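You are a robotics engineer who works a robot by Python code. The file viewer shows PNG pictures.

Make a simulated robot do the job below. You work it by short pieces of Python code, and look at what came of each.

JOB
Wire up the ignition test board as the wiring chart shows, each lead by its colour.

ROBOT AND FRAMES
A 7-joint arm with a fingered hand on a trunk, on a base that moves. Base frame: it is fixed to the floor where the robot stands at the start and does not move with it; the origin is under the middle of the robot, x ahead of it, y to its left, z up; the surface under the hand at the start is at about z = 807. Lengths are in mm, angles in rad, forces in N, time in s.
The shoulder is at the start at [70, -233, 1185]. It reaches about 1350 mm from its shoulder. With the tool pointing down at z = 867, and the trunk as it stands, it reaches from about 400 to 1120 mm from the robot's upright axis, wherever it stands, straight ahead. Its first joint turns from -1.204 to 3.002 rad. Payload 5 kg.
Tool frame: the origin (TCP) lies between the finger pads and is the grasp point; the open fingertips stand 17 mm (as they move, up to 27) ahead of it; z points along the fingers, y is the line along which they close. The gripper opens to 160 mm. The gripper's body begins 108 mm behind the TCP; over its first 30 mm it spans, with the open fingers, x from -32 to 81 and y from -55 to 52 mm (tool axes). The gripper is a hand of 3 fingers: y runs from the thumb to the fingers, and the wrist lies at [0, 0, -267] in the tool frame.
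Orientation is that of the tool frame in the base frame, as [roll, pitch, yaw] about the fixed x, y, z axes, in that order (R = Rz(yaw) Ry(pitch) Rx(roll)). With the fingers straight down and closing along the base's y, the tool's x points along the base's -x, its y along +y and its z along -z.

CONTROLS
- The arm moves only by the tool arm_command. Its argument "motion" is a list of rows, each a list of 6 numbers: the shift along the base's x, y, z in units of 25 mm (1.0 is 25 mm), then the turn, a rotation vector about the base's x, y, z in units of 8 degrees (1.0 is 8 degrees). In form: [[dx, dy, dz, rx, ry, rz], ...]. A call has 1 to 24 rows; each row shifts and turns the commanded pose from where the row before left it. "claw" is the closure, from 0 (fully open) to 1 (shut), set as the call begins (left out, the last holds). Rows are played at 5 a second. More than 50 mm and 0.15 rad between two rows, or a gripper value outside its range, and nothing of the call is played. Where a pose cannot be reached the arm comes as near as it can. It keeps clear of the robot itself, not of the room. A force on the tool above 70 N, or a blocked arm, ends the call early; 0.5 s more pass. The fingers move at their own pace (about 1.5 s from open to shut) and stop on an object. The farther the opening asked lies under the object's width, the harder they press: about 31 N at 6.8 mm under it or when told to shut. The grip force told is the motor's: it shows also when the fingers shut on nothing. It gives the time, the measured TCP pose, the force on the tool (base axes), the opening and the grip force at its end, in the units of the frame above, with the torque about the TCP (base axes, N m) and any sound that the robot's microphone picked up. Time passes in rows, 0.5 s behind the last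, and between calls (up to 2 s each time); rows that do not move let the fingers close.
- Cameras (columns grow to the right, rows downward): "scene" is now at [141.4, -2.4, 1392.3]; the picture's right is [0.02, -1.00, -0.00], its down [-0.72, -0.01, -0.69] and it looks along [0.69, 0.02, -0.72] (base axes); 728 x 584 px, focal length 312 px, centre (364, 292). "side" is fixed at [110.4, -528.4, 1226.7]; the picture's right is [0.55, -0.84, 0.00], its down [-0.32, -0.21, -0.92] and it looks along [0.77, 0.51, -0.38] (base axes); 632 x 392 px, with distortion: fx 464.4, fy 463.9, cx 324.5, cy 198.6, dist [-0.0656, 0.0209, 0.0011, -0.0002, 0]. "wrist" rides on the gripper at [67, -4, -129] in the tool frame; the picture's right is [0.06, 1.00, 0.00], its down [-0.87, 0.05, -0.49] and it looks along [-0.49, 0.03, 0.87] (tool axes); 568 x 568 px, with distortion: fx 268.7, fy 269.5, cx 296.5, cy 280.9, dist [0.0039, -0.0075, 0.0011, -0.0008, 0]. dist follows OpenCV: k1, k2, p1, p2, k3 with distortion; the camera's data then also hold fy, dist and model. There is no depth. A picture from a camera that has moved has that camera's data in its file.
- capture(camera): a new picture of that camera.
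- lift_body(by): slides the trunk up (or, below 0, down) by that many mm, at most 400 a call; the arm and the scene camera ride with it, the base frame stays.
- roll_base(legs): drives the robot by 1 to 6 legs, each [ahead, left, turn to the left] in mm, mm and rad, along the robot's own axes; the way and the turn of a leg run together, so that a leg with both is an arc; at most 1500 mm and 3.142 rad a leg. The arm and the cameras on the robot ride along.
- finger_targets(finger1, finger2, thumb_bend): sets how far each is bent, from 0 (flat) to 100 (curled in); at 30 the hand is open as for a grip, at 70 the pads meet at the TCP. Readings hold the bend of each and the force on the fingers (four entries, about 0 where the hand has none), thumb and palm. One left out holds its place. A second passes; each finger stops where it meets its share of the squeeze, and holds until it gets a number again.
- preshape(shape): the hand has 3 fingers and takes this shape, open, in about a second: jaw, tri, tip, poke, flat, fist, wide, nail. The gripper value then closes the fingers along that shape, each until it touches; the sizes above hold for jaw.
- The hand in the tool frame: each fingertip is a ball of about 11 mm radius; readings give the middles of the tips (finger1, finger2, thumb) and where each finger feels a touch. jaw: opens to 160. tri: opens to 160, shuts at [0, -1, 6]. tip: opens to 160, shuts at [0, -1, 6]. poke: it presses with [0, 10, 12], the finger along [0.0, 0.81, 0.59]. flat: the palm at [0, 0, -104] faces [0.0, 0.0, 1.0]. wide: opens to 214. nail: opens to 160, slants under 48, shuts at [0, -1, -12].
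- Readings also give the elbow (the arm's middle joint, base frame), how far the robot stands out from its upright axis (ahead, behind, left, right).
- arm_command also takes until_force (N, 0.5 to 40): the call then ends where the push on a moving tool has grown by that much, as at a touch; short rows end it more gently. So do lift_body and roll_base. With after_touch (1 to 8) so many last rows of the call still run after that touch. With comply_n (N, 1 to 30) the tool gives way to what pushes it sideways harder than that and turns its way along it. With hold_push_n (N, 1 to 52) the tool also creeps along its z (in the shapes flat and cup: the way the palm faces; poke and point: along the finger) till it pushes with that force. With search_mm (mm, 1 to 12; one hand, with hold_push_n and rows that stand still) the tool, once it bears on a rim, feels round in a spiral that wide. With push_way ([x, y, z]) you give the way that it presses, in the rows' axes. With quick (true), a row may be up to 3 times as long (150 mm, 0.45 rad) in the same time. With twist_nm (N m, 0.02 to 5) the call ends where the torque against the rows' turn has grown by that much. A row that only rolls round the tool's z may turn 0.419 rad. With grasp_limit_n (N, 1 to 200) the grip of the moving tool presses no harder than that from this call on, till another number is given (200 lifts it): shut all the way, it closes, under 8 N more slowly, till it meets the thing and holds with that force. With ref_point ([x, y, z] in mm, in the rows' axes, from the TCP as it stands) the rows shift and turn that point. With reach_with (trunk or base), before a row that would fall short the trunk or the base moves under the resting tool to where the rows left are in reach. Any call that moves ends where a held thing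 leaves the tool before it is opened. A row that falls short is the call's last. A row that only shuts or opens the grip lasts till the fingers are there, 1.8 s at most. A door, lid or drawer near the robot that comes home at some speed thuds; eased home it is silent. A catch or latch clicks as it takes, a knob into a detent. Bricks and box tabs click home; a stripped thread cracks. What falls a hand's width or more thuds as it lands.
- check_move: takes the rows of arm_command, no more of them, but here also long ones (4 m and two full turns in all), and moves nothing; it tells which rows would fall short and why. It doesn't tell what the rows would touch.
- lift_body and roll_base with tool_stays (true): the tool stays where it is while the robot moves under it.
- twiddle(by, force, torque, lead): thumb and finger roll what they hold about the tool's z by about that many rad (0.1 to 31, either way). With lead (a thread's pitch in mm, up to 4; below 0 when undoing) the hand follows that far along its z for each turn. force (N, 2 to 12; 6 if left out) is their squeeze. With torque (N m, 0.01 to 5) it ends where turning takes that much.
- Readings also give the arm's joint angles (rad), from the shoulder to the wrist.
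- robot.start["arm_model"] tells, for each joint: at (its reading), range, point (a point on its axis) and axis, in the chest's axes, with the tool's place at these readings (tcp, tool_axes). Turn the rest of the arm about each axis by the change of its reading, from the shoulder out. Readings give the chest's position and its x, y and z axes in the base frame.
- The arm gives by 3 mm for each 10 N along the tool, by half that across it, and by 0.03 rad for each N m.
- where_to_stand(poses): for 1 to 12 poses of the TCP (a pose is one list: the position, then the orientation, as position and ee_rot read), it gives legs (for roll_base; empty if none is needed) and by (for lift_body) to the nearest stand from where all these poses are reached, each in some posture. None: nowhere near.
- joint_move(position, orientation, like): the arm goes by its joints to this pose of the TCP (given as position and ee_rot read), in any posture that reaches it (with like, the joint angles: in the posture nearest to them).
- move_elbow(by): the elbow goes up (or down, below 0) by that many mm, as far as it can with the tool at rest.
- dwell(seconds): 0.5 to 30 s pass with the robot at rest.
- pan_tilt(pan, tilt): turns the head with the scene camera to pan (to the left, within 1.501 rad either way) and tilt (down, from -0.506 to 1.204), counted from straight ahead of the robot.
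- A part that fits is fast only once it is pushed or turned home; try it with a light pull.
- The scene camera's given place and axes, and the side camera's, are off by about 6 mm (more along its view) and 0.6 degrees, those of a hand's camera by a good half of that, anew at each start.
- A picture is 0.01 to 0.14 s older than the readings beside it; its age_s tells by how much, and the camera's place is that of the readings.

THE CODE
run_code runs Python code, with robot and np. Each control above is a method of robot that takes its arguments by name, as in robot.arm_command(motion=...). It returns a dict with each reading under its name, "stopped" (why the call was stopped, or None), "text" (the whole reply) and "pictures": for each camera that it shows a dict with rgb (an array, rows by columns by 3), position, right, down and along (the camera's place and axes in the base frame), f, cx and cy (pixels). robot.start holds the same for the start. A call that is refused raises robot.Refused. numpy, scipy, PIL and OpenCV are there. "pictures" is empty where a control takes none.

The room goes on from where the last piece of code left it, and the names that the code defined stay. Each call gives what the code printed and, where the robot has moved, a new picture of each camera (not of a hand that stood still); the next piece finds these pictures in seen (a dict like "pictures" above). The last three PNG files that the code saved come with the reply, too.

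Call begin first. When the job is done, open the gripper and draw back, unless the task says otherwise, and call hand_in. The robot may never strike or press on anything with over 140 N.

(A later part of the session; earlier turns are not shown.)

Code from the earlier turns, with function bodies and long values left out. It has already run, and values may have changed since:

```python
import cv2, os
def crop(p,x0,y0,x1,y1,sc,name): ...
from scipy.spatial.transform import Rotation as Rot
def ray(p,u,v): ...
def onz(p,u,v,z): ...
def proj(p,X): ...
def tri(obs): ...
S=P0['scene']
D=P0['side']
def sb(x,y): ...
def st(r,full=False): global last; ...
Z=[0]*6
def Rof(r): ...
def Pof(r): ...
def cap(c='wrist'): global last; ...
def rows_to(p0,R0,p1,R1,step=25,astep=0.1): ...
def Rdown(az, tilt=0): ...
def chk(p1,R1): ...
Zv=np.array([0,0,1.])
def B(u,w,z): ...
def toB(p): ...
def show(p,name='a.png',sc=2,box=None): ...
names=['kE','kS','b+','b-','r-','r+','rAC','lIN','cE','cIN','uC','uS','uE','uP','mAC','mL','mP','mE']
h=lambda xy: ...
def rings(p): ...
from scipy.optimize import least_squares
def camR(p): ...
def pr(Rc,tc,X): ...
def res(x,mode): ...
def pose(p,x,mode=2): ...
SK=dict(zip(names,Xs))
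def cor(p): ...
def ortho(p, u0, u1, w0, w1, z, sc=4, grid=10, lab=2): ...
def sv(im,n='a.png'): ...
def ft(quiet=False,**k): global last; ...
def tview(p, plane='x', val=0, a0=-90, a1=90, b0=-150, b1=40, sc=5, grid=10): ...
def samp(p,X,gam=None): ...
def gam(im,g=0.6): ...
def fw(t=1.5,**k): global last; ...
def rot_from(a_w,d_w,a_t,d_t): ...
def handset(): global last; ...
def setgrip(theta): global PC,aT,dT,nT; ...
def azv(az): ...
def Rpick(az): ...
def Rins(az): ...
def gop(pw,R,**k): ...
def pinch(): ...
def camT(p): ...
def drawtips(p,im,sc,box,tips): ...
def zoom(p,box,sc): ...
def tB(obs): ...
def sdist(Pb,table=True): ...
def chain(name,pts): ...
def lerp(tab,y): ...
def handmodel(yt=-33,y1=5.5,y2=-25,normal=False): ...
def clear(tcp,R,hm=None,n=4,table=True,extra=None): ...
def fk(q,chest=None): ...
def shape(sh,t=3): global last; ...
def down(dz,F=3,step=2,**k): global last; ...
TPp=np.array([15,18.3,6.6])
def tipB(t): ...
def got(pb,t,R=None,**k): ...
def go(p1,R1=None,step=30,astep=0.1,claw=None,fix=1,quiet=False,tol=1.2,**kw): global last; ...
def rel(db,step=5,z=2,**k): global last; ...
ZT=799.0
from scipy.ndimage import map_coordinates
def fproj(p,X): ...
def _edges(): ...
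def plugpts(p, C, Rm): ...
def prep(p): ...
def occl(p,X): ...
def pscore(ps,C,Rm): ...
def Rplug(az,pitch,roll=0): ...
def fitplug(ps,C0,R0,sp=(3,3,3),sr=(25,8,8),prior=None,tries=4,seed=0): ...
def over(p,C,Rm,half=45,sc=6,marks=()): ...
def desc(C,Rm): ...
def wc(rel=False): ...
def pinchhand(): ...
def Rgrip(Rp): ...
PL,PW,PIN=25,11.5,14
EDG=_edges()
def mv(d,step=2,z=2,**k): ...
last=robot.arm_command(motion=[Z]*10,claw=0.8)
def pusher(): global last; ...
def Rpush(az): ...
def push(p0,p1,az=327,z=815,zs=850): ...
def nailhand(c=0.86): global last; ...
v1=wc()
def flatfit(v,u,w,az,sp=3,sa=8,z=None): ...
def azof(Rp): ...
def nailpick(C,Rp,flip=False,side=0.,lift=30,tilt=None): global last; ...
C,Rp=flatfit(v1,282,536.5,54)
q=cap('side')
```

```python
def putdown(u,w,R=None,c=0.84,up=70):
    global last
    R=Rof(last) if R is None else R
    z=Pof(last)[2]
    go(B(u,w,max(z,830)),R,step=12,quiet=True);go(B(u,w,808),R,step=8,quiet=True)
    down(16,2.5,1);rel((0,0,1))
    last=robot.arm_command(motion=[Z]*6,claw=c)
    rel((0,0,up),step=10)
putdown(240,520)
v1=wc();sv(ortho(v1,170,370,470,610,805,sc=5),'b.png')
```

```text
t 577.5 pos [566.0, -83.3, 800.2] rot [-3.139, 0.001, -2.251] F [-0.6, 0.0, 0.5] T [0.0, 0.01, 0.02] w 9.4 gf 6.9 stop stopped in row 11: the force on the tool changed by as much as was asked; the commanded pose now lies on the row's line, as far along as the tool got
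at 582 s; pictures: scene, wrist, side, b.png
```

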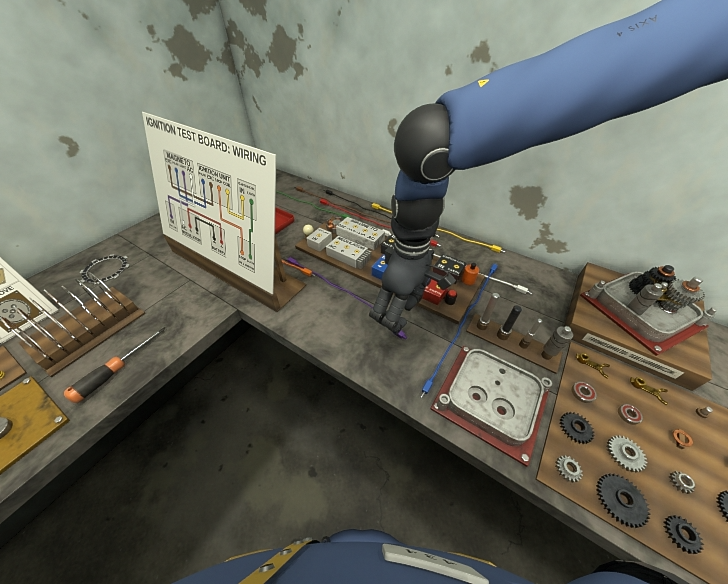

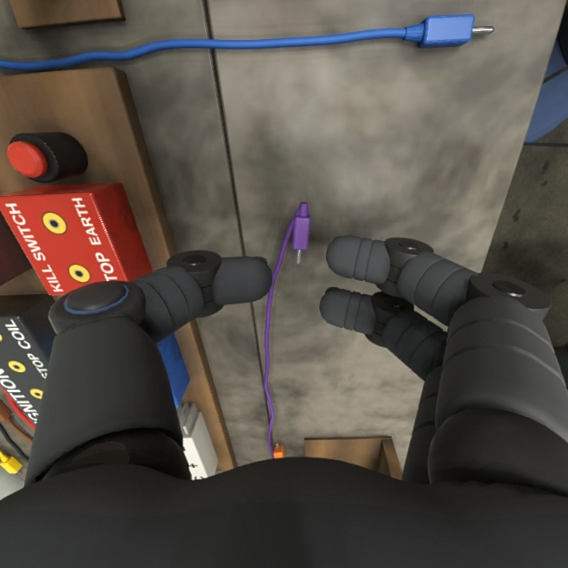

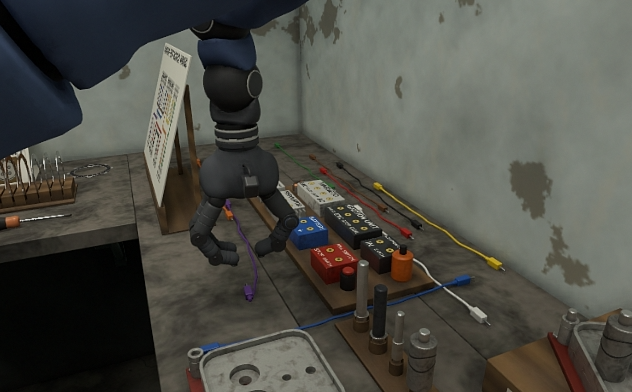

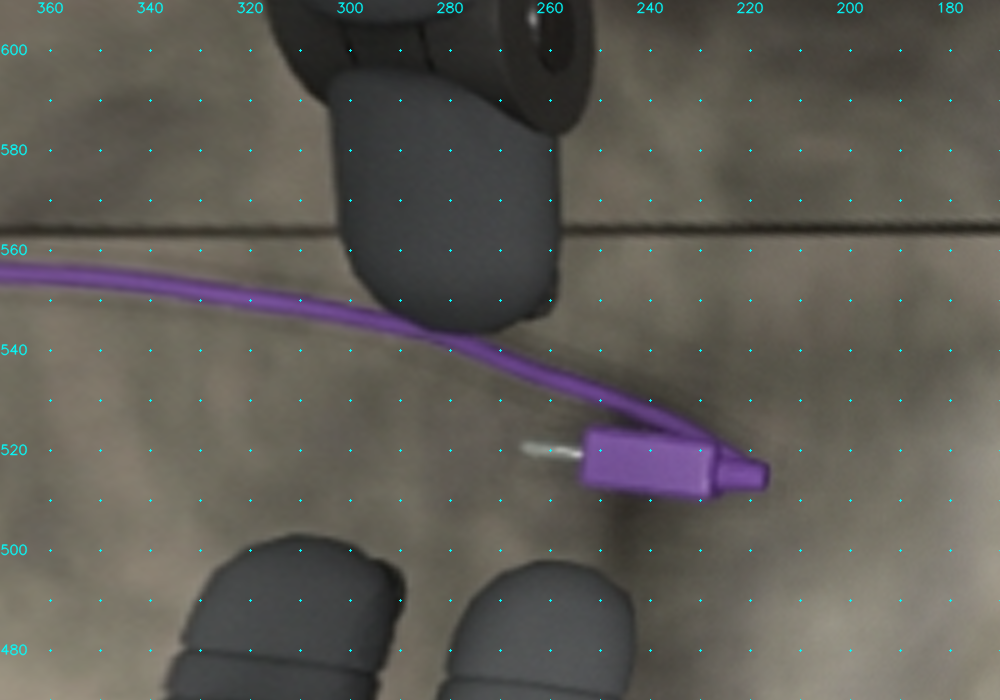

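```python
def cordpick(u,w,az,lift=80,lim=8):
    global last
    R=Rdown(az)
    go(B(u,w,840),R,quiet=True);go(B(u,w,812),R,quiet=True,tol=1.0)
    down(22,3,1)
    last=robot.arm_command(motion=[Z]*8,claw=1.0,grasp_limit_n=lim,hold_push_n=3);print(last['finger forces'],last['fingertips'])
    im0=gam(zoom(cap(),(232,200,362,330),4),.7)
    rel((0,0,8),step=4);rel((0,0,lift-8),step=8);st(last);print(last['finger forces'],last['fingertips'])
    sv(np.hstack([im0,gam(zoom(cap(),(200,130,400,330),2.6),.7)]),'a.png')
cordpick(298,545.5,224,lift=100)
q=cap('side');sv(gam(zoom(q,(170,130,370,330),5),.7),'b.png')
```

```text
t 589.6 pos [618.3, -44.9, 798.9] rot [-3.14, 0.001, -2.378] F [0.3, -1.0, 0.9] T [0.02, 0.02, 0.01] w 25.0 gf 0.1 stop stopped in row 15: the force on the tool changed by as much as was asked; the commanded pose now lies on the row's line, as far along as the tool got
[0.7, 0.6, 0.1, 0.0, 1.2, 0.0] [[15.1, 4.6, -12.3], [-15.1, 5.1, -11.6], [0.2, -9.3, -13.1]]
t 595.9 pos [619.1, -45.0, 899.4] rot [-3.14, 0.001, -2.378] F [0.0, 0.1, -0.1] T [0.03, 0.0, -0.02] w 0.0 gf 8.1 stop None
[0.0, 0.0, 0.1, 0.1, 0.1, 0.0] [[15.1, 4.6, -12.3], [-15.1, 5.1, -11.6], [-0.5, -8.4, -13.3]]
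at 596 s; pictures: scene, wrist, side, a.png, b.png
```

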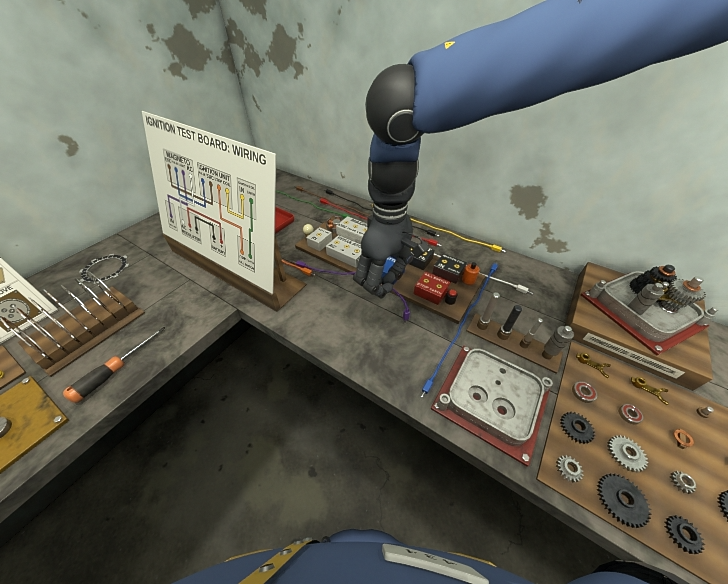

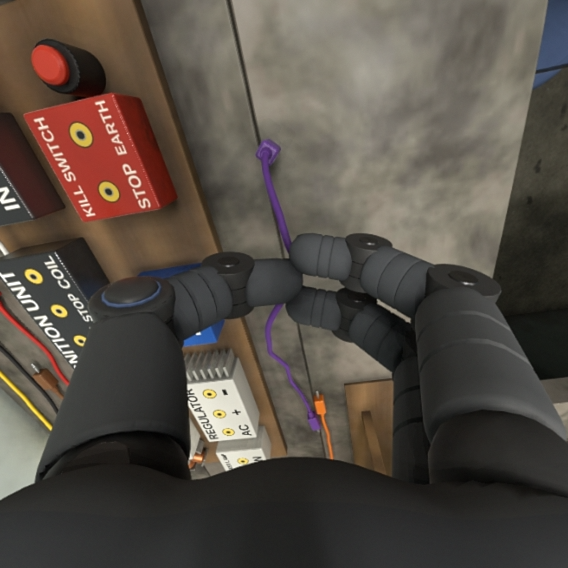

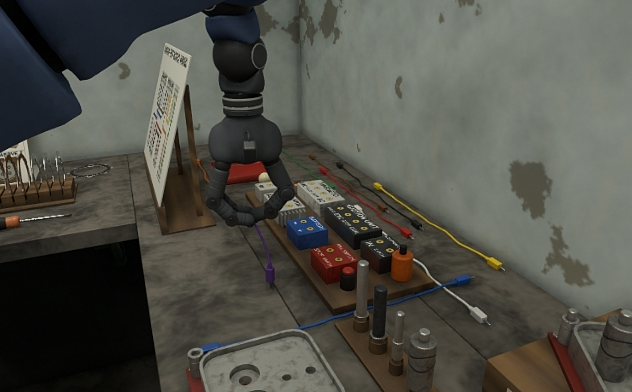

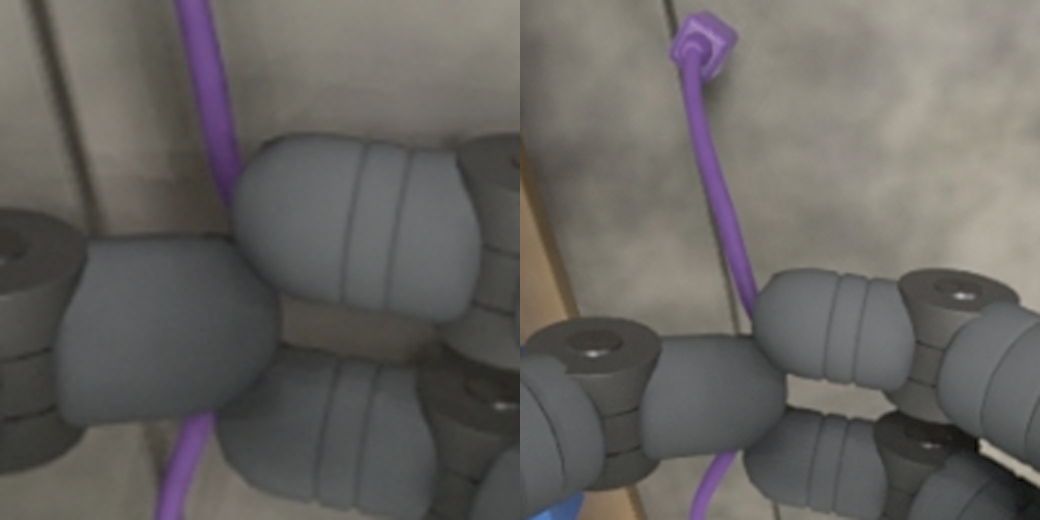

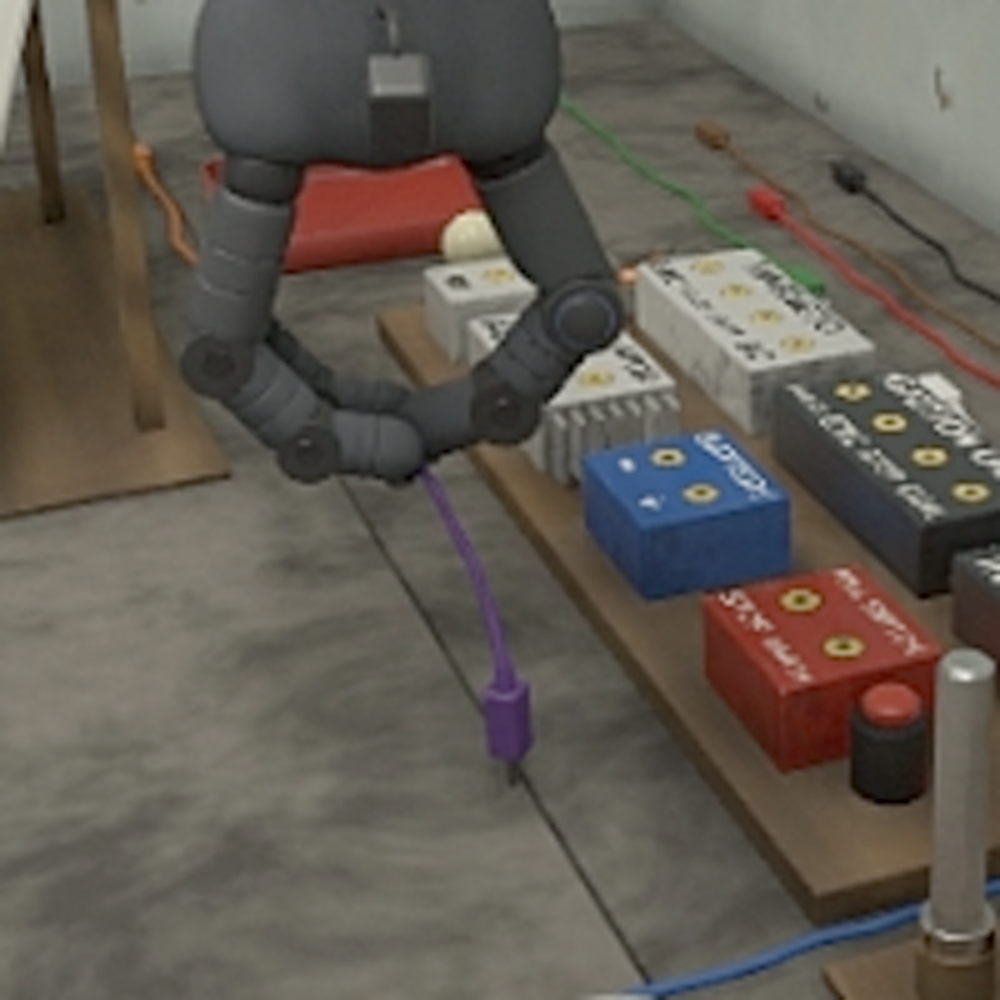

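```python
rel((0,0,50),step=5)
vs=[]
for i in range(4):
    last=robot.dwell(seconds=0.7);vs.append(wc())
q=cap('side');q2=cap('scene')
sv(np.hstack([gam(zoom(v,(235,115,305,185),5),.7) for v in vs]),'a.png')
sv(np.hstack([gam(zoom(q,(220,170,310,280),7),.7),gam(zoom(q2,(350,235,440,345),7),.7)]),'b.png');st(last)
```

```text
t 603.1 pos [619.3, -47.4, 947.9] rot [-3.14, 0.001, -2.378] F [0.5, -0.1, -0.2] T [0.05, 0.02, -0.01] w 0.0 gf 7.7 stop None
at 603 s; pictures: scene, wrist, side, a.png, b.png
```

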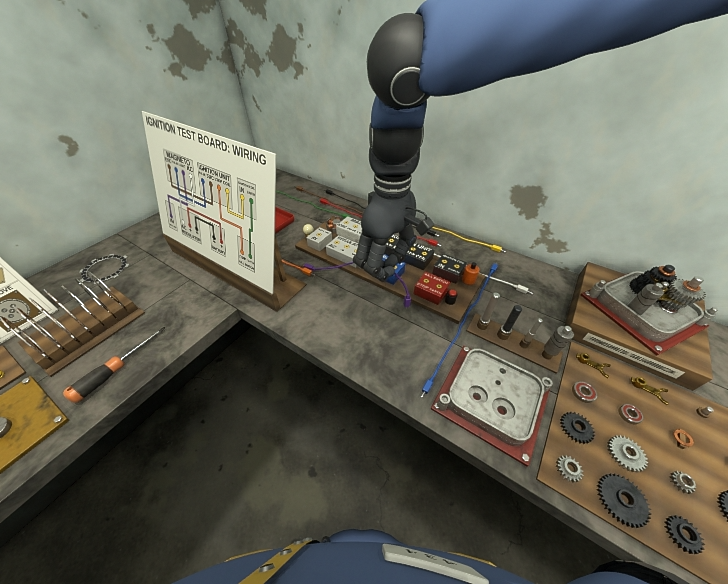

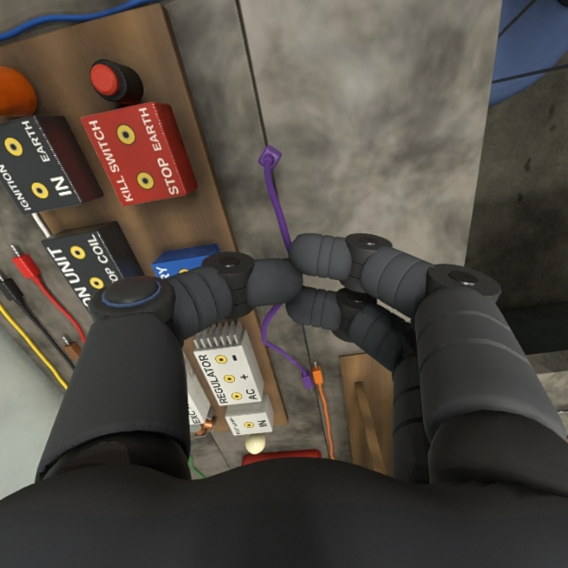

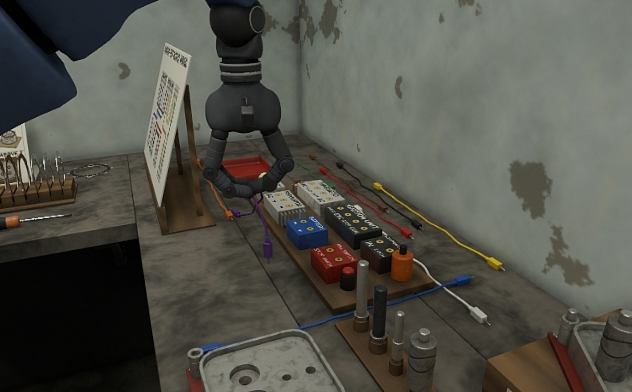

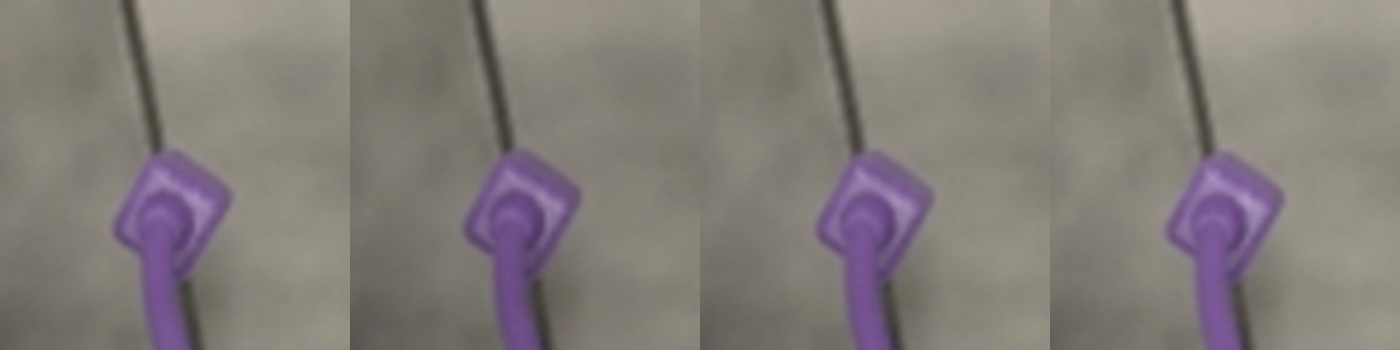

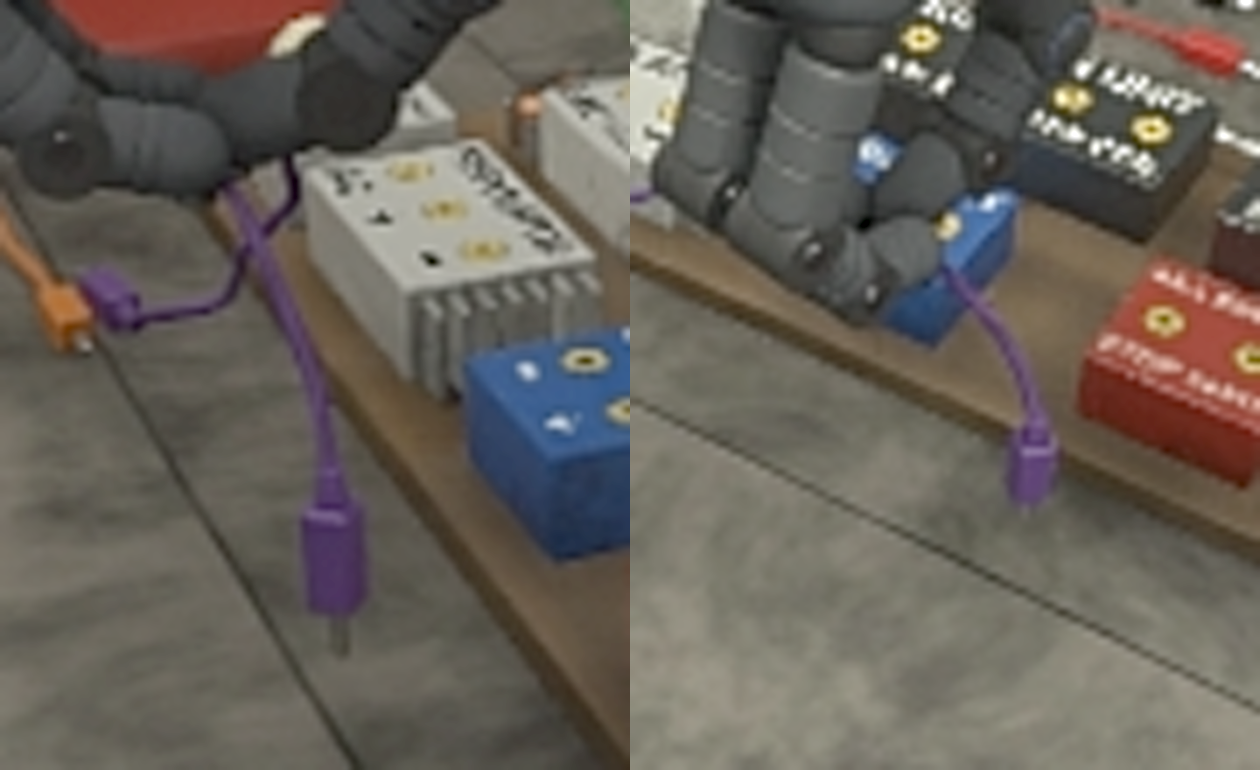

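```python
# flat, regular board model
Xb=np.array([toB(SK[n]) for n in names])
A_=np.c_[np.ones(18),Xb[:,0],Xb[:,1]];cf=np.linalg.lstsq(A_,Xb[:,2],rcond=None)[0];print(cf,Xb[:,2]-A_@cf)
SKM=np.array([B(x[0],x[1],z) for x,z in zip(Xb,A_@cf)])
def yel(p):
    im=p['rgb'].astype(np.float32);return np.clip(np.minimum(im[...,0],im[...,1]*1.15)-im[...,2],0,None)*(im[...,1]>0.62*im[...,0])
def centro(p,uv,rad):
    y=yel(p);u,v=uv
    yy,xx=np.mgrid[:y.shape[0],:y.shape[1]]
    for i in range(4):
        m=((xx-u)**2/rad[0]**2+(yy-v)**2/rad[1]**2<1)*np.clip(y-30,0,45)
        if m.sum()<100: return None
        u,v=(m*xx).sum()/m.sum(),(m*yy).sum()/m.sum()
    return np.array([u,v])
def adj(p,x):
    q={k:v for k,v in p.items() if k!='G'};Rc=camR(p);q['position']=p['position']+Rc@x[:3];q['right'],q['down'],q['along']=(Rc@Rot.from_rotvec(x[3:]).as_matrix()).T
    return q
def pnp(p,X,uv,sp=5,sr=0.012,spx=0.25,x0=np.zeros(6)):
    f=lambda x:np.r_[(fproj(adj(p,x),X)-uv).ravel()/spx,(x[:3]-x0[:3])/sp,(x[3:]-x0[3:])/sr]
    o=least_squares(f,x0,loss='soft_l1',f_scale=2);return o.x,o.fun[:-6].reshape(-1,2)*spx
ims=[];XCAL={}
for nm,p0,a,b,box in(('side',D,(327,251.5),'kS',(240,170,420,290)),('scene',S,(425.8,280),'kS',(300,210,480,330))):
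    off=np.array(a)-fproj(p0,SK[b]);print(nm,off)
    x=np.zeros(6);x[4]=-off[0]/p0['f'];x[3]=off[1]/p0['f']
    for it in range(3):
        q_=adj(p0,x);uv=[centro(p0,fproj(q_,X),(6.5,3.5) if nm=='side' else (4,3.5)) for X in SKM];ok=[i for i,u in enumerate(uv) if u is not None]
        x,e=pnp(p0,SKM[ok],np.array([uv[i] for i in ok]))
    print(x[:3],np.degrees(x[3:]),len(ok),np.sqrt((e**2).mean()));XCAL[nm]=x
    im=zoom(p0,box,6)
    for u,v in fproj(adj(p0,x),SKM): cv2.circle(im,(int((u+.5-box[0])*6),int((v+.5-box[1])*6)),2,(0,255,255),-1)
    ims.append(im)
sv(np.vstack(ims),'a.png')
```

```text
[843.37   0.     0.  ] [-0.22  0.01  0.09  0.07 -0.   -0.16 -0.02  0.23 -0.15  0.2   0.28 -0.19  0.08  0.12 -0.04 -0.11 -0.18 -0.01]
side [-1.5   0.75]
[ 1.42  1.6  -2.06] [ 0.   -0.26 -0.11] 17 0.11717538774699676
scene [-5.32 -4.61]
[5.02 1.88 4.66] [-0.58  0.64  0.16] 18 0.061160920323751346
at 603 s; pictures: a.png
```

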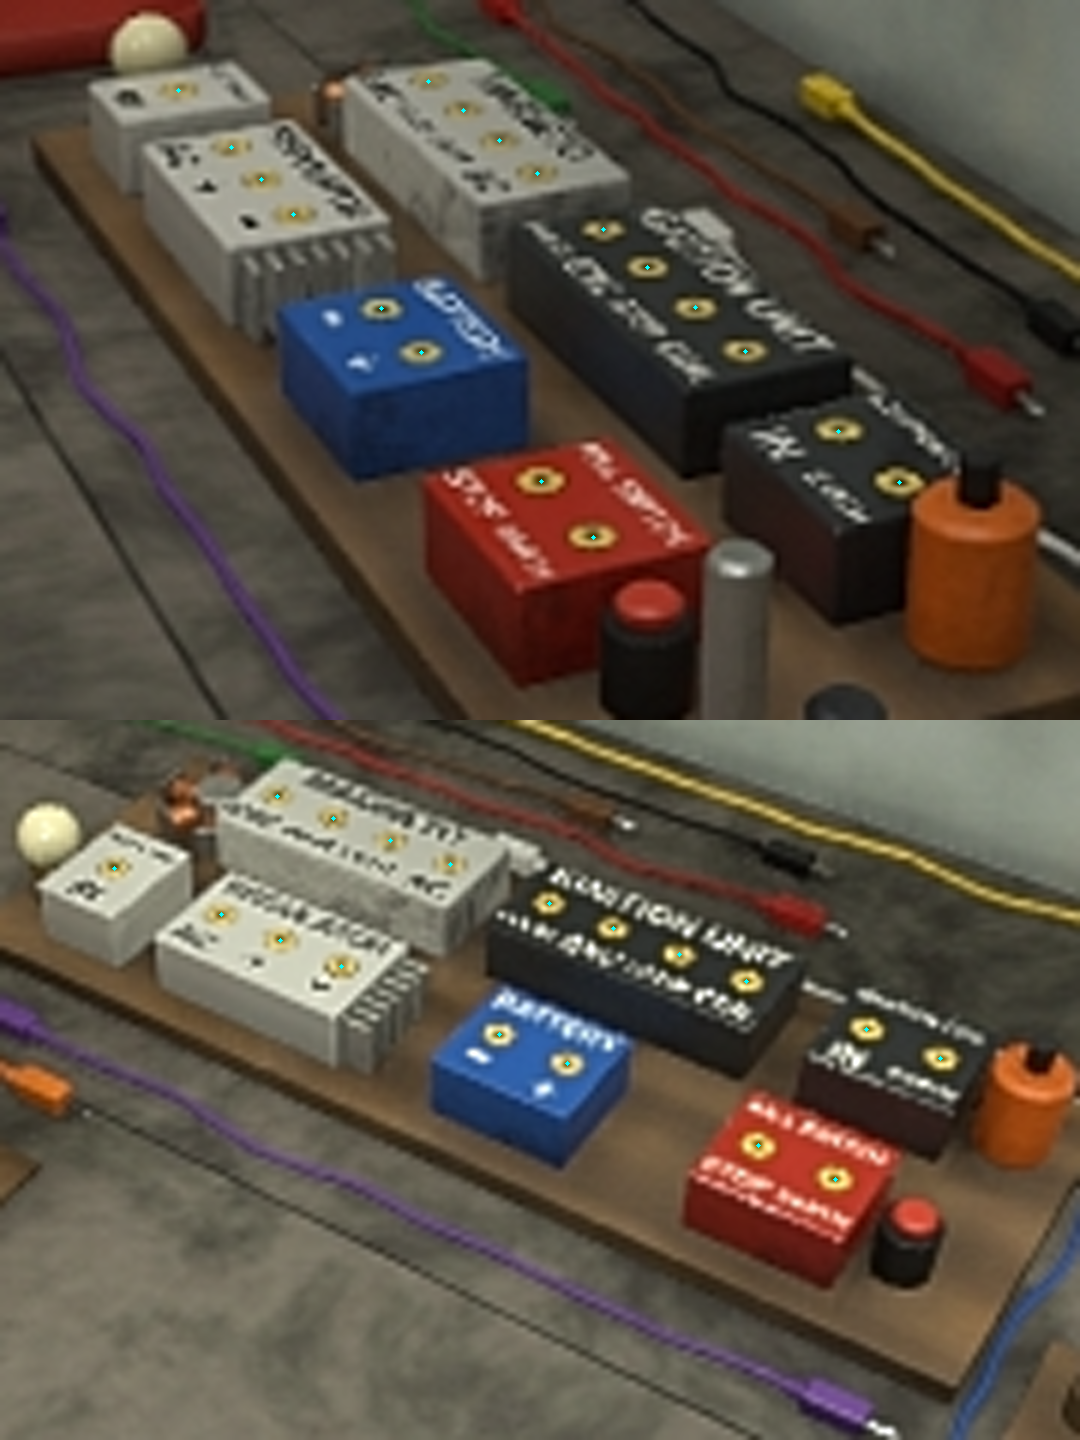

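```python
fr=[cap('scene')['rgb'].astype(np.float32) for i in range(3)]
Hh=cv2.getPerspectiveTransform(np.float32([[141.3,110.8],[275.5,154],[273,294],[162.5,233.5]]),np.float32([[0,0],[1200,0],[1200,800],[0,800]]))
sv(np.clip(cv2.warpPerspective(np.mean(fr,0),Hh,(1200,800),flags=cv2.INTER_LANCZOS4),0,255).astype(np.uint8),'b.png')
def wpnp(q,verbose=True):
    rg=rings(q);X=[];U=[]
    if len(rg):
        for x in SKM:
            d=np.linalg.norm(rg[:,:2]-fproj(q,x),axis=1);L=np.linalg.norm(x-q['position'])
            if d.min()<7*269/L and abs(rg[d.argmin(),2]*L/269/14.5-1)<.5: X.append(x);U.append(rg[d.argmin(),:2])
    if len(X)<1: print('no rings');return q
    x,e=pnp(q,np.array(X),np.array(U),sp=1.5,sr=0.003,spx=.25)
    if verbose: print('pnp',len(X),toB(camR(q)@x[:3]),np.degrees(x[3:]),'rms %.2f'%np.sqrt((e**2).mean()))
    return adj(q,x)
def sidec(): return adj(cap('side'),XCAL['side'])
def scenec():
    p=cap('scene');q=adj(p,XCAL['scene']);X=[];U=[]
    for x in SKM:
        u0=fproj(q,x);u=centro(p,u0,(4,3.5))
        if u is not None and np.linalg.norm(u-u0)<2.5:X.append(x);U.append(u)
    if len(X)>=3:
        x,e=pnp(q,np.array(X),np.array(U),sp=1.5,sr=.002,spx=.2);q=adj(q,x)
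    return q
RV=Rplug(0,90,0)
def hangfit(C0,sp=(4,4,8),sr=(40,2,2),R0=None,show=True,views=None,marks=(),name='a.png',use=(0,1,2)):
    vs=views or [wpnp(wc()),sidec(),scenec()]
    C,Rp,scs=fitplug([vs[i] for i in use],C0,RV if R0 is None else R0,sp=sp,sr=sr,tries=3)
    tip=C+Rp[:,0]*(PL/2+PIN);print('C',toB(C),'tip',toB(tip),'axis',toB(Rp[:,0]),scs)
    if show: sv(np.hstack([over(vs[0],C,Rp,half=40,sc=6,marks=marks),over(vs[1],C,Rp,half=24,sc=10,marks=marks),over(vs[2],C,Rp,half=20,sc=12,marks=marks)]),name)
    return C,Rp,vs
vs=[wpnp(wc()),sidec(),scenec()]
C0,e=tri([(vs[0],269.5,158),(vs[1],267.5,250)]);print(toB(C0),e)
C,Rp,vs=hangfit(C0,views=vs)
print(Rof(last).T@(C-Pof(last)))
```

```text
pnp 8 [-0.08 -0.62 -0.31] [-0.    0.12 -0.01] rms 0.07
[245.61 556.61 870.47] [0.2, 0.2]
C [245.3  556.38 872.27] tip [245.7  556.78 845.78] axis [ 0.02  0.02 -1.  ] [3.28, 3.28, 3.28]
[ 48.57 -22.85  75.62]
at 603 s; pictures: b.png, a.png
```

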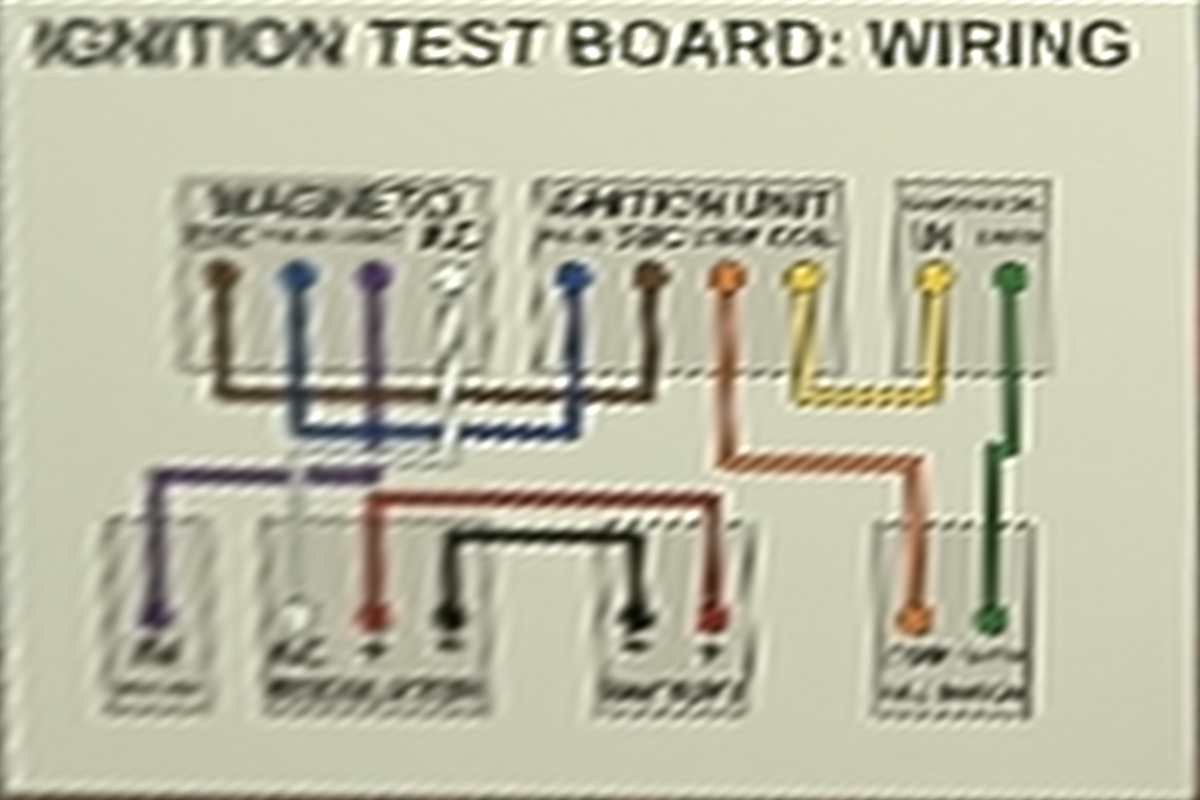

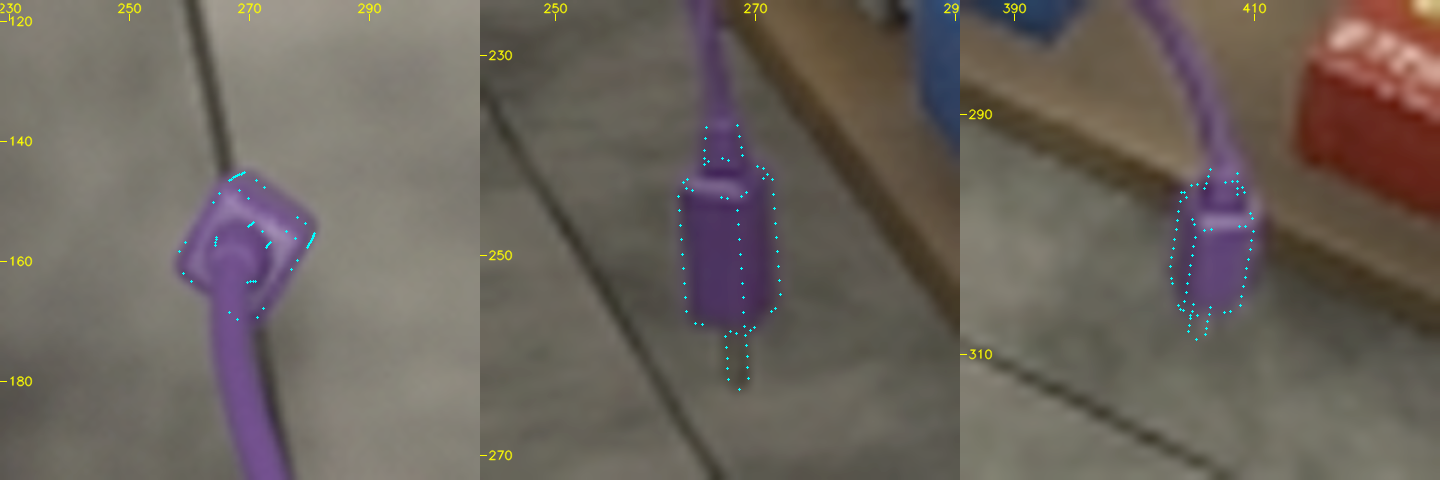

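```python
SK=dict(zip(names,SKM))
def pscore(ps,C,Rm):
    S_=0
    for p in ps:
        X,T,w=plugpts(p,C,Rm);w=w*occl(p,X);uv=fproj(p,X);t=fproj(p,X+T*.1)-uv;t/=np.linalg.norm(t,axis=-1,keepdims=True)+1e-9
        v=X-p['position'];v/=np.linalg.norm(v,axis=-1,keepdims=True);w=w*np.sqrt(np.maximum(1-(v*T).sum(-1)**2,0))
        ca=(v[:,0]*Rm[:,:,0]).sum(-1);tn=np.sqrt(1-ca**2)/np.maximum(ca,1e-3);n0=len(EDG)
        for k,tt in enumerate((4,6,8,10,12)): w[:,n0+2*k:n0+2*k+2]*=(tn*tt>6.5)[:,None]
        w[:,-1]*=tn*14>7
        co=[(uv[...,1]+.5)*3-.5,(uv[...,0]+.5)*3-.5];a,b,c=[map_coordinates(g,co,order=1) for g in prep(p)]
        gn=np.sqrt(np.maximum(a*t[...,1]**2-2*b*t[...,0]*t[...,1]+c*t[...,0]**2,0));gt=np.sqrt(np.maximum(a*t[...,0]**2+2*b*t[...,0]*t[...,1]+c*t[...,1]**2,0))
        S_=S_+(w*np.sqrt(np.maximum(gn-gt,0))).sum(1)/(0.8*w.sum(1)+8)
    return S_/len(ps)
C,Rp,vs=hangfit(C,views=vs,show=False)
OFF=C-Pof(last)
rel((0,0,50),step=10)
def tipto(n,h,**k): return go(SK[n]+[0,0,h+PL/2+PIN]-OFF,quiet=True,**k)
tipto('mL',50,step=12);tipto('mL',15,step=6);last=robot.dwell(seconds=1.5);st(last)
C,Rp,vs=hangfit(Pof(last)+OFF,sp=(6,6,6),marks=[SK['mL']]);print(toB(C-Pof(last)),toB(OFF),toB(SK['mL']))
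```

```text
C [244.63 556.48 872.2 ] tip [244.26 556.12 845.71] axis [-0.01 -0.01 -1.  ] [3.23, 3.23, 3.23]
t 616.3 pos [919.8, 47.7, 964.6] rot [3.141, 0.001, -2.378] F [0.5, -1.0, -0.4] T [0.01, 0.02, 0.03] w 0.0 gf 7.9 stop None
pnp 3 [-0.19 -0.61  0.47] [-0.    0.06 -0.08] rms 0.18
C [489.29 755.1  892.8 ] tip [489.56 754.97 866.3 ] axis [ 0.01 -0.   -1.  ] [3.41, 3.41, 3.4]
[-51.99   9.85 -71.8 ] [-53.15  11.36 -75.7 ] [488.32 756.01 847.77]
at 616 s; pictures: scene, wrist, side, a.png
```

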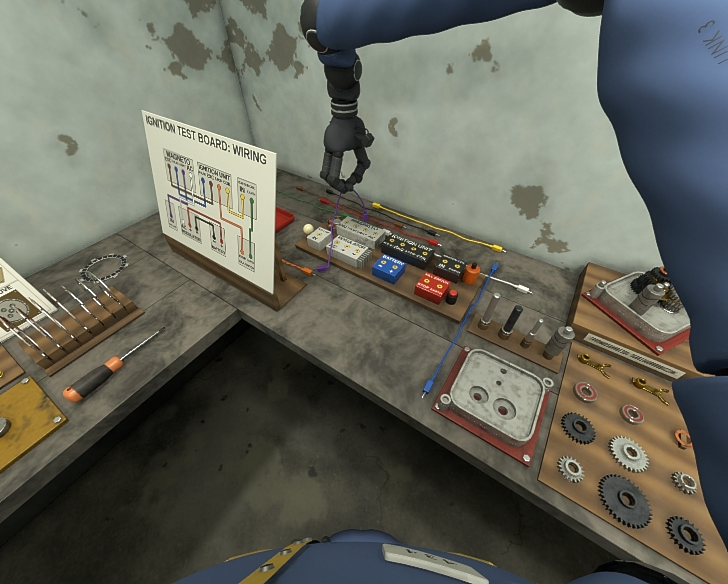

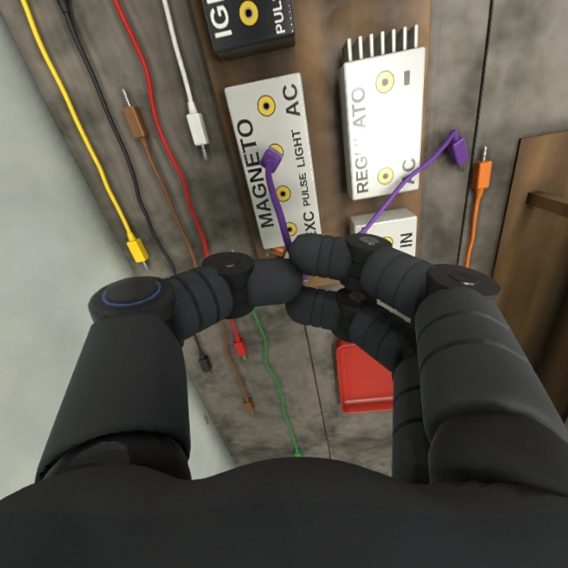

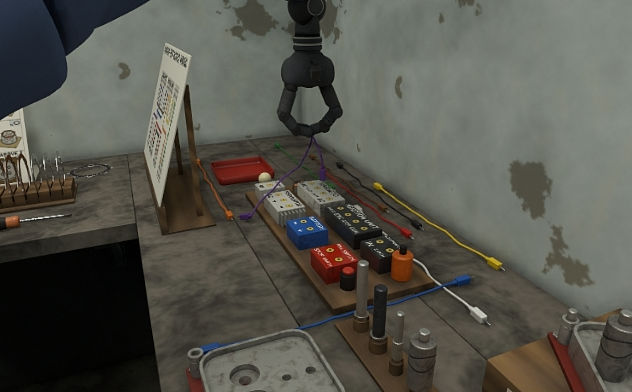

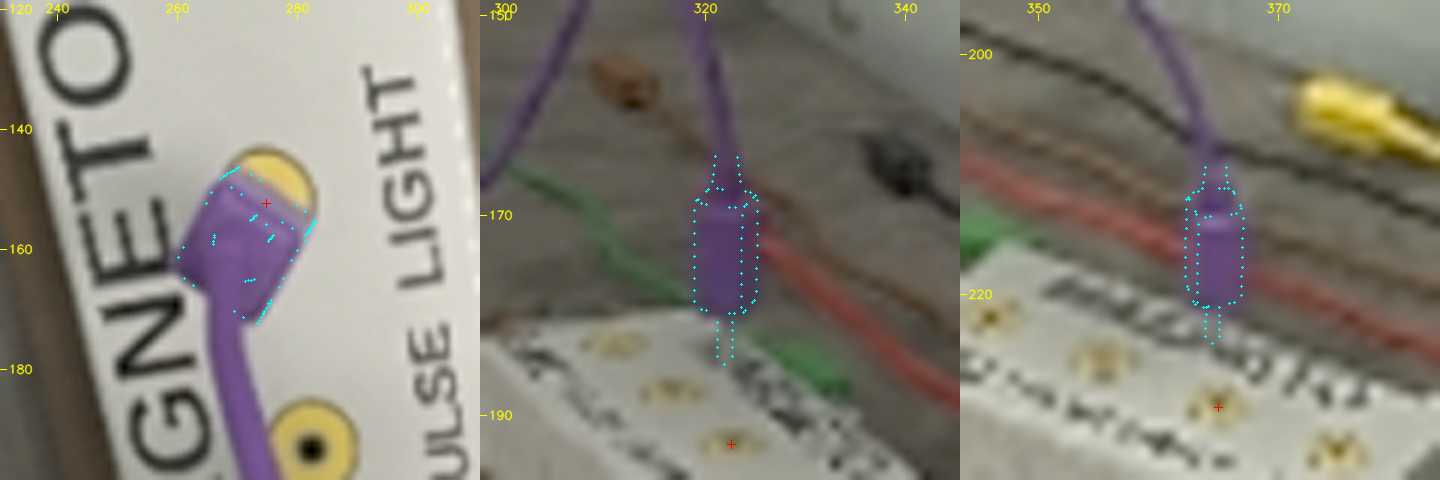

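```python
def ringfit(q,x):
    # centre of a socket's ring from the yellow ring's outer edge, on the rectified top plane
    an=np.linspace(0,2*np.pi,48,endpoint=False);rr=np.arange(4.4,10.01,.2);d=np.stack([np.cos(an),np.sin(an),0*an],1);c=x.copy()
    for it in range(3):
        im=samp(q,c+d[:,None]*rr[None,:,None]).astype(float);y=np.minimum(im[...,0],im[...,1]*1.15)-im[...,2]
        ok=(im[:,2:6,1].mean(1)>.7*im[:,2:6,0].mean(1))&(y[:,:8].max(1)>45)
        g=-(y[:,2:]-y[:,:-2]);k=g.argmax(1);ok&=(g.max(1)>6)&(k>0)&(k<g.shape[1]-1)
        if ok.sum()<26: return None
        gg=np.clip(g-g.max(1,keepdims=True)*.5,0,None);r=(gg*rr[1:-1]).sum(1)/(gg.sum(1)+1e-9)
        A=np.c_[d[:,:2],np.ones(48)];w=ok*1.
        for j in range(3):
            s_=np.linalg.lstsq(A*w[:,None],r*w,rcond=None)[0];e=r-A@s_;w=ok/(1+(e/.25)**2)
        c=c+[s_[0],s_[1],0]
    if (np.abs(e[ok])<.35).sum()<26 or abs(s_[2]-6.6)>1: return None
    return c,s_[2]
def wpnp(q,verbose=True):
    X=[];U=[];rs=[]
    for x in SKM:
        uv=fproj(q,x)
        if (x-q['position'])@q['along']<20 or not(8<uv[0]<560 and 8<uv[1]<470): continue
        o=ringfit(q,x)
        if o is not None: X.append(x);U.append(fproj(q,o[0]));rs.append(o[1])
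    if len(X)<1: print('no rings');return q
    x,e=pnp(q,np.array(X),np.array(U),sp=1.5,sr=0.003,spx=.25)
    if verbose: print('pnp',len(X),toB(camR(q)@x[:3]),'rms %.2f'%np.sqrt((e**2).mean()),'r %.2f'%np.mean(rs))
    return adj(q,x)
_=wpnp(wc())
def tipof(C,Rp): return C+Rp[:,0]*(PL/2+PIN)
def align(n,C,Rp,h=3,its=3,tol=0.5,**k):
    global last
    for i in range(its):
        d=SK[n]+[0,0,h+PL/2+PIN]-C
        if i>0 and np.linalg.norm(d[:2])<tol and abs(d[2])<1.5: break
        mv(d,step=2,z=5);C,Rp,vs=hangfit(C+d,R0=plumb(Rp),sp=(1.5,1.5,2),sr=(15,.7,.7),marks=[SK[n]],**k)
        print('  err',toB(C-SK[n]-[0,0,PL/2+PIN]))
    return C,Rp
def plumb(Rp):
    y=Rp[:,1].copy();y[2]=0;y/=np.linalg.norm(y);return np.stack([-Zv,y,np.cross(-Zv,y)],1)
C,Rp=align('mL',C,Rp,h=5)
```

```text
pnp 6 [-0.04 -0.55  0.48] rms 0.12 r 6.52
pnp 5 [ 0.7  -0.37 -0.85] rms 0.06 r 6.43
C [487.58 756.9  877.06] tip [487.88 756.94 850.56] axis [ 0.01  0.   -1.  ] [3.53, 3.53, 3.53]
  err [-0.74  0.88  2.79]
pnp 4 [-0.15 -0.29 -0.25] rms 0.07 r 6.41
C [488.98 755.15 877.4 ] tip [489.02 755.09 850.9 ] axis [ 0. -0. -1.] [3.81, 3.81, 3.81]
  err [ 0.66 -0.86  3.13]
pnp 6 [ 0.35 -0.67  0.26] rms 0.13 r 6.39
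C [488.55 755.95 882.66] tip [488.57 755.91 856.16] axis [ 0. -0. -1.] [3.59, 3.59, 3.59]
  err [ 0.23 -0.06  8.39]
at 623 s; pictures: scene, wrist, side, a.png
```

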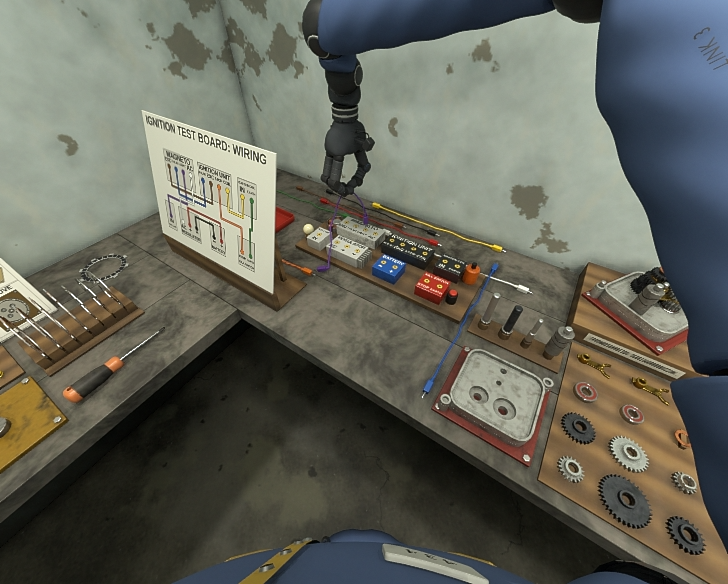

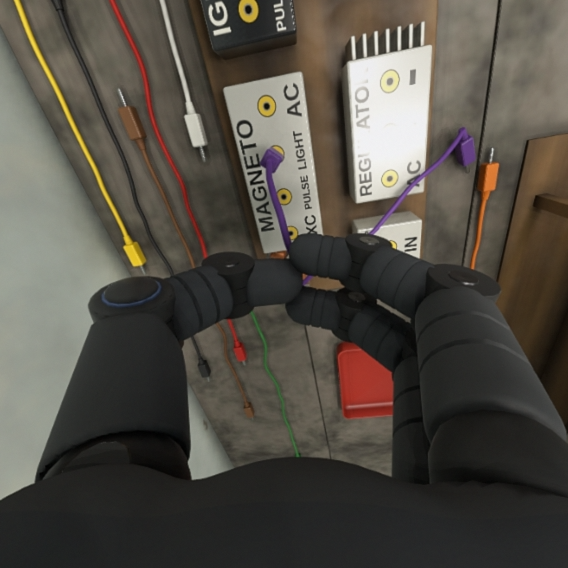

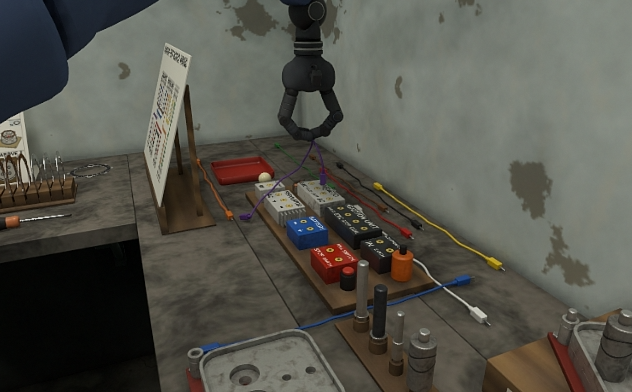

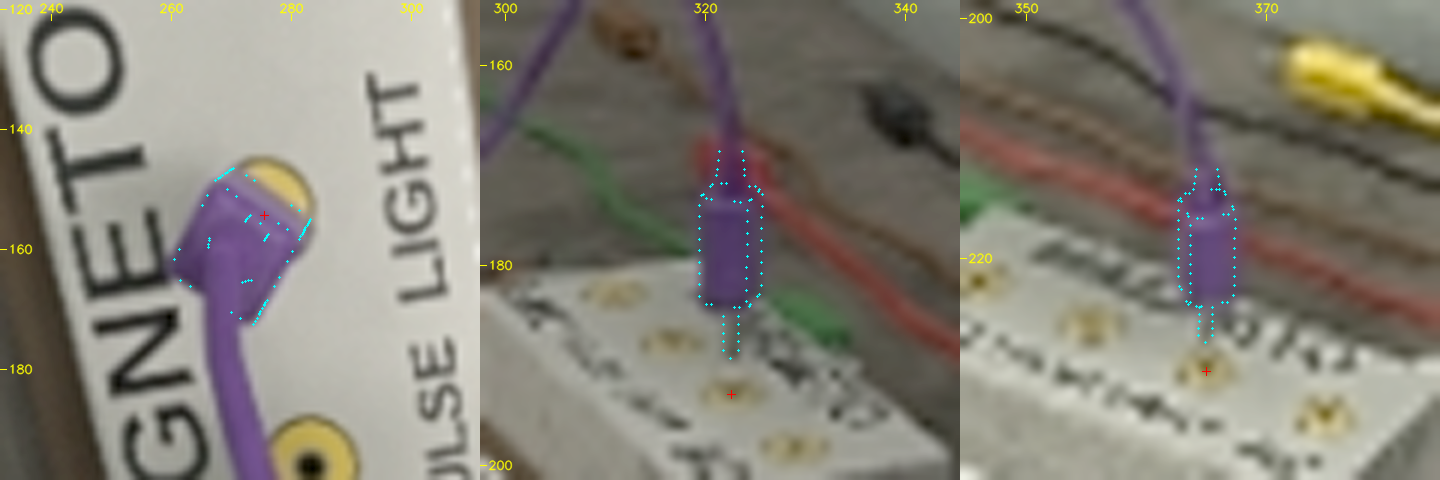

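```python
ims=[]
for dz in (6,6,6,6):
    rel((0,0,-dz),step=1,z=4)
    C,Rp,vs=hangfit(C-[0,0,dz/2],R0=Rp,sp=(1.5,1.5,3),sr=(10,3,3),show=False)
    ims.append(np.vstack([over(vs[0],C,Rp,half=30,sc=6),over(vs[1],C,Rp,half=18,sc=10),over(vs[2],C,Rp,half=15,sc=12)]))
sv(np.hstack(ims),'a.png');st(last)
```

```text
pnp 4 [-0.03  0.15 -0.89] rms 0.06 r 6.41
C [488.71 756.06 874.69] tip [488.43 755.99 848.19] axis [-0.01 -0.   -1.  ] [3.96, 3.96, 3.96]
pnp 4 [ 0.03 -0.05 -1.18] rms 0.06 r 6.43
C [486.03 756.5  873.3 ] tip [488.07 756.69 846.88] axis [ 0.08  0.01 -1.  ] [3.95, 3.95, 3.95]
pnp 4 [ 0.53 -0.77 -0.69] rms 0.06 r 6.42
C [481.96 757.24 872.84] tip [488.18 756.33 847.1 ] axis [ 0.23 -0.03 -0.97] [3.89, 3.89, 3.89]
pnp 5 [ 0.71 -0.31 -0.52] rms 0.12 r 6.46
C [479.66 757.76 872.04] tip [488.18 755.94 847.02] axis [ 0.32 -0.07 -0.94] [3.51, 3.43, 3.41]
t 633.7 pos [918.5, 45.9, 933.1] rot [-3.14, 0.001, -2.378] F [-0.4, -0.6, -0.1] T [-0.04, 0.06, 0.0] w 0.0 gf 7.9 stop None
at 634 s; pictures: scene, wrist, side, a.png
```

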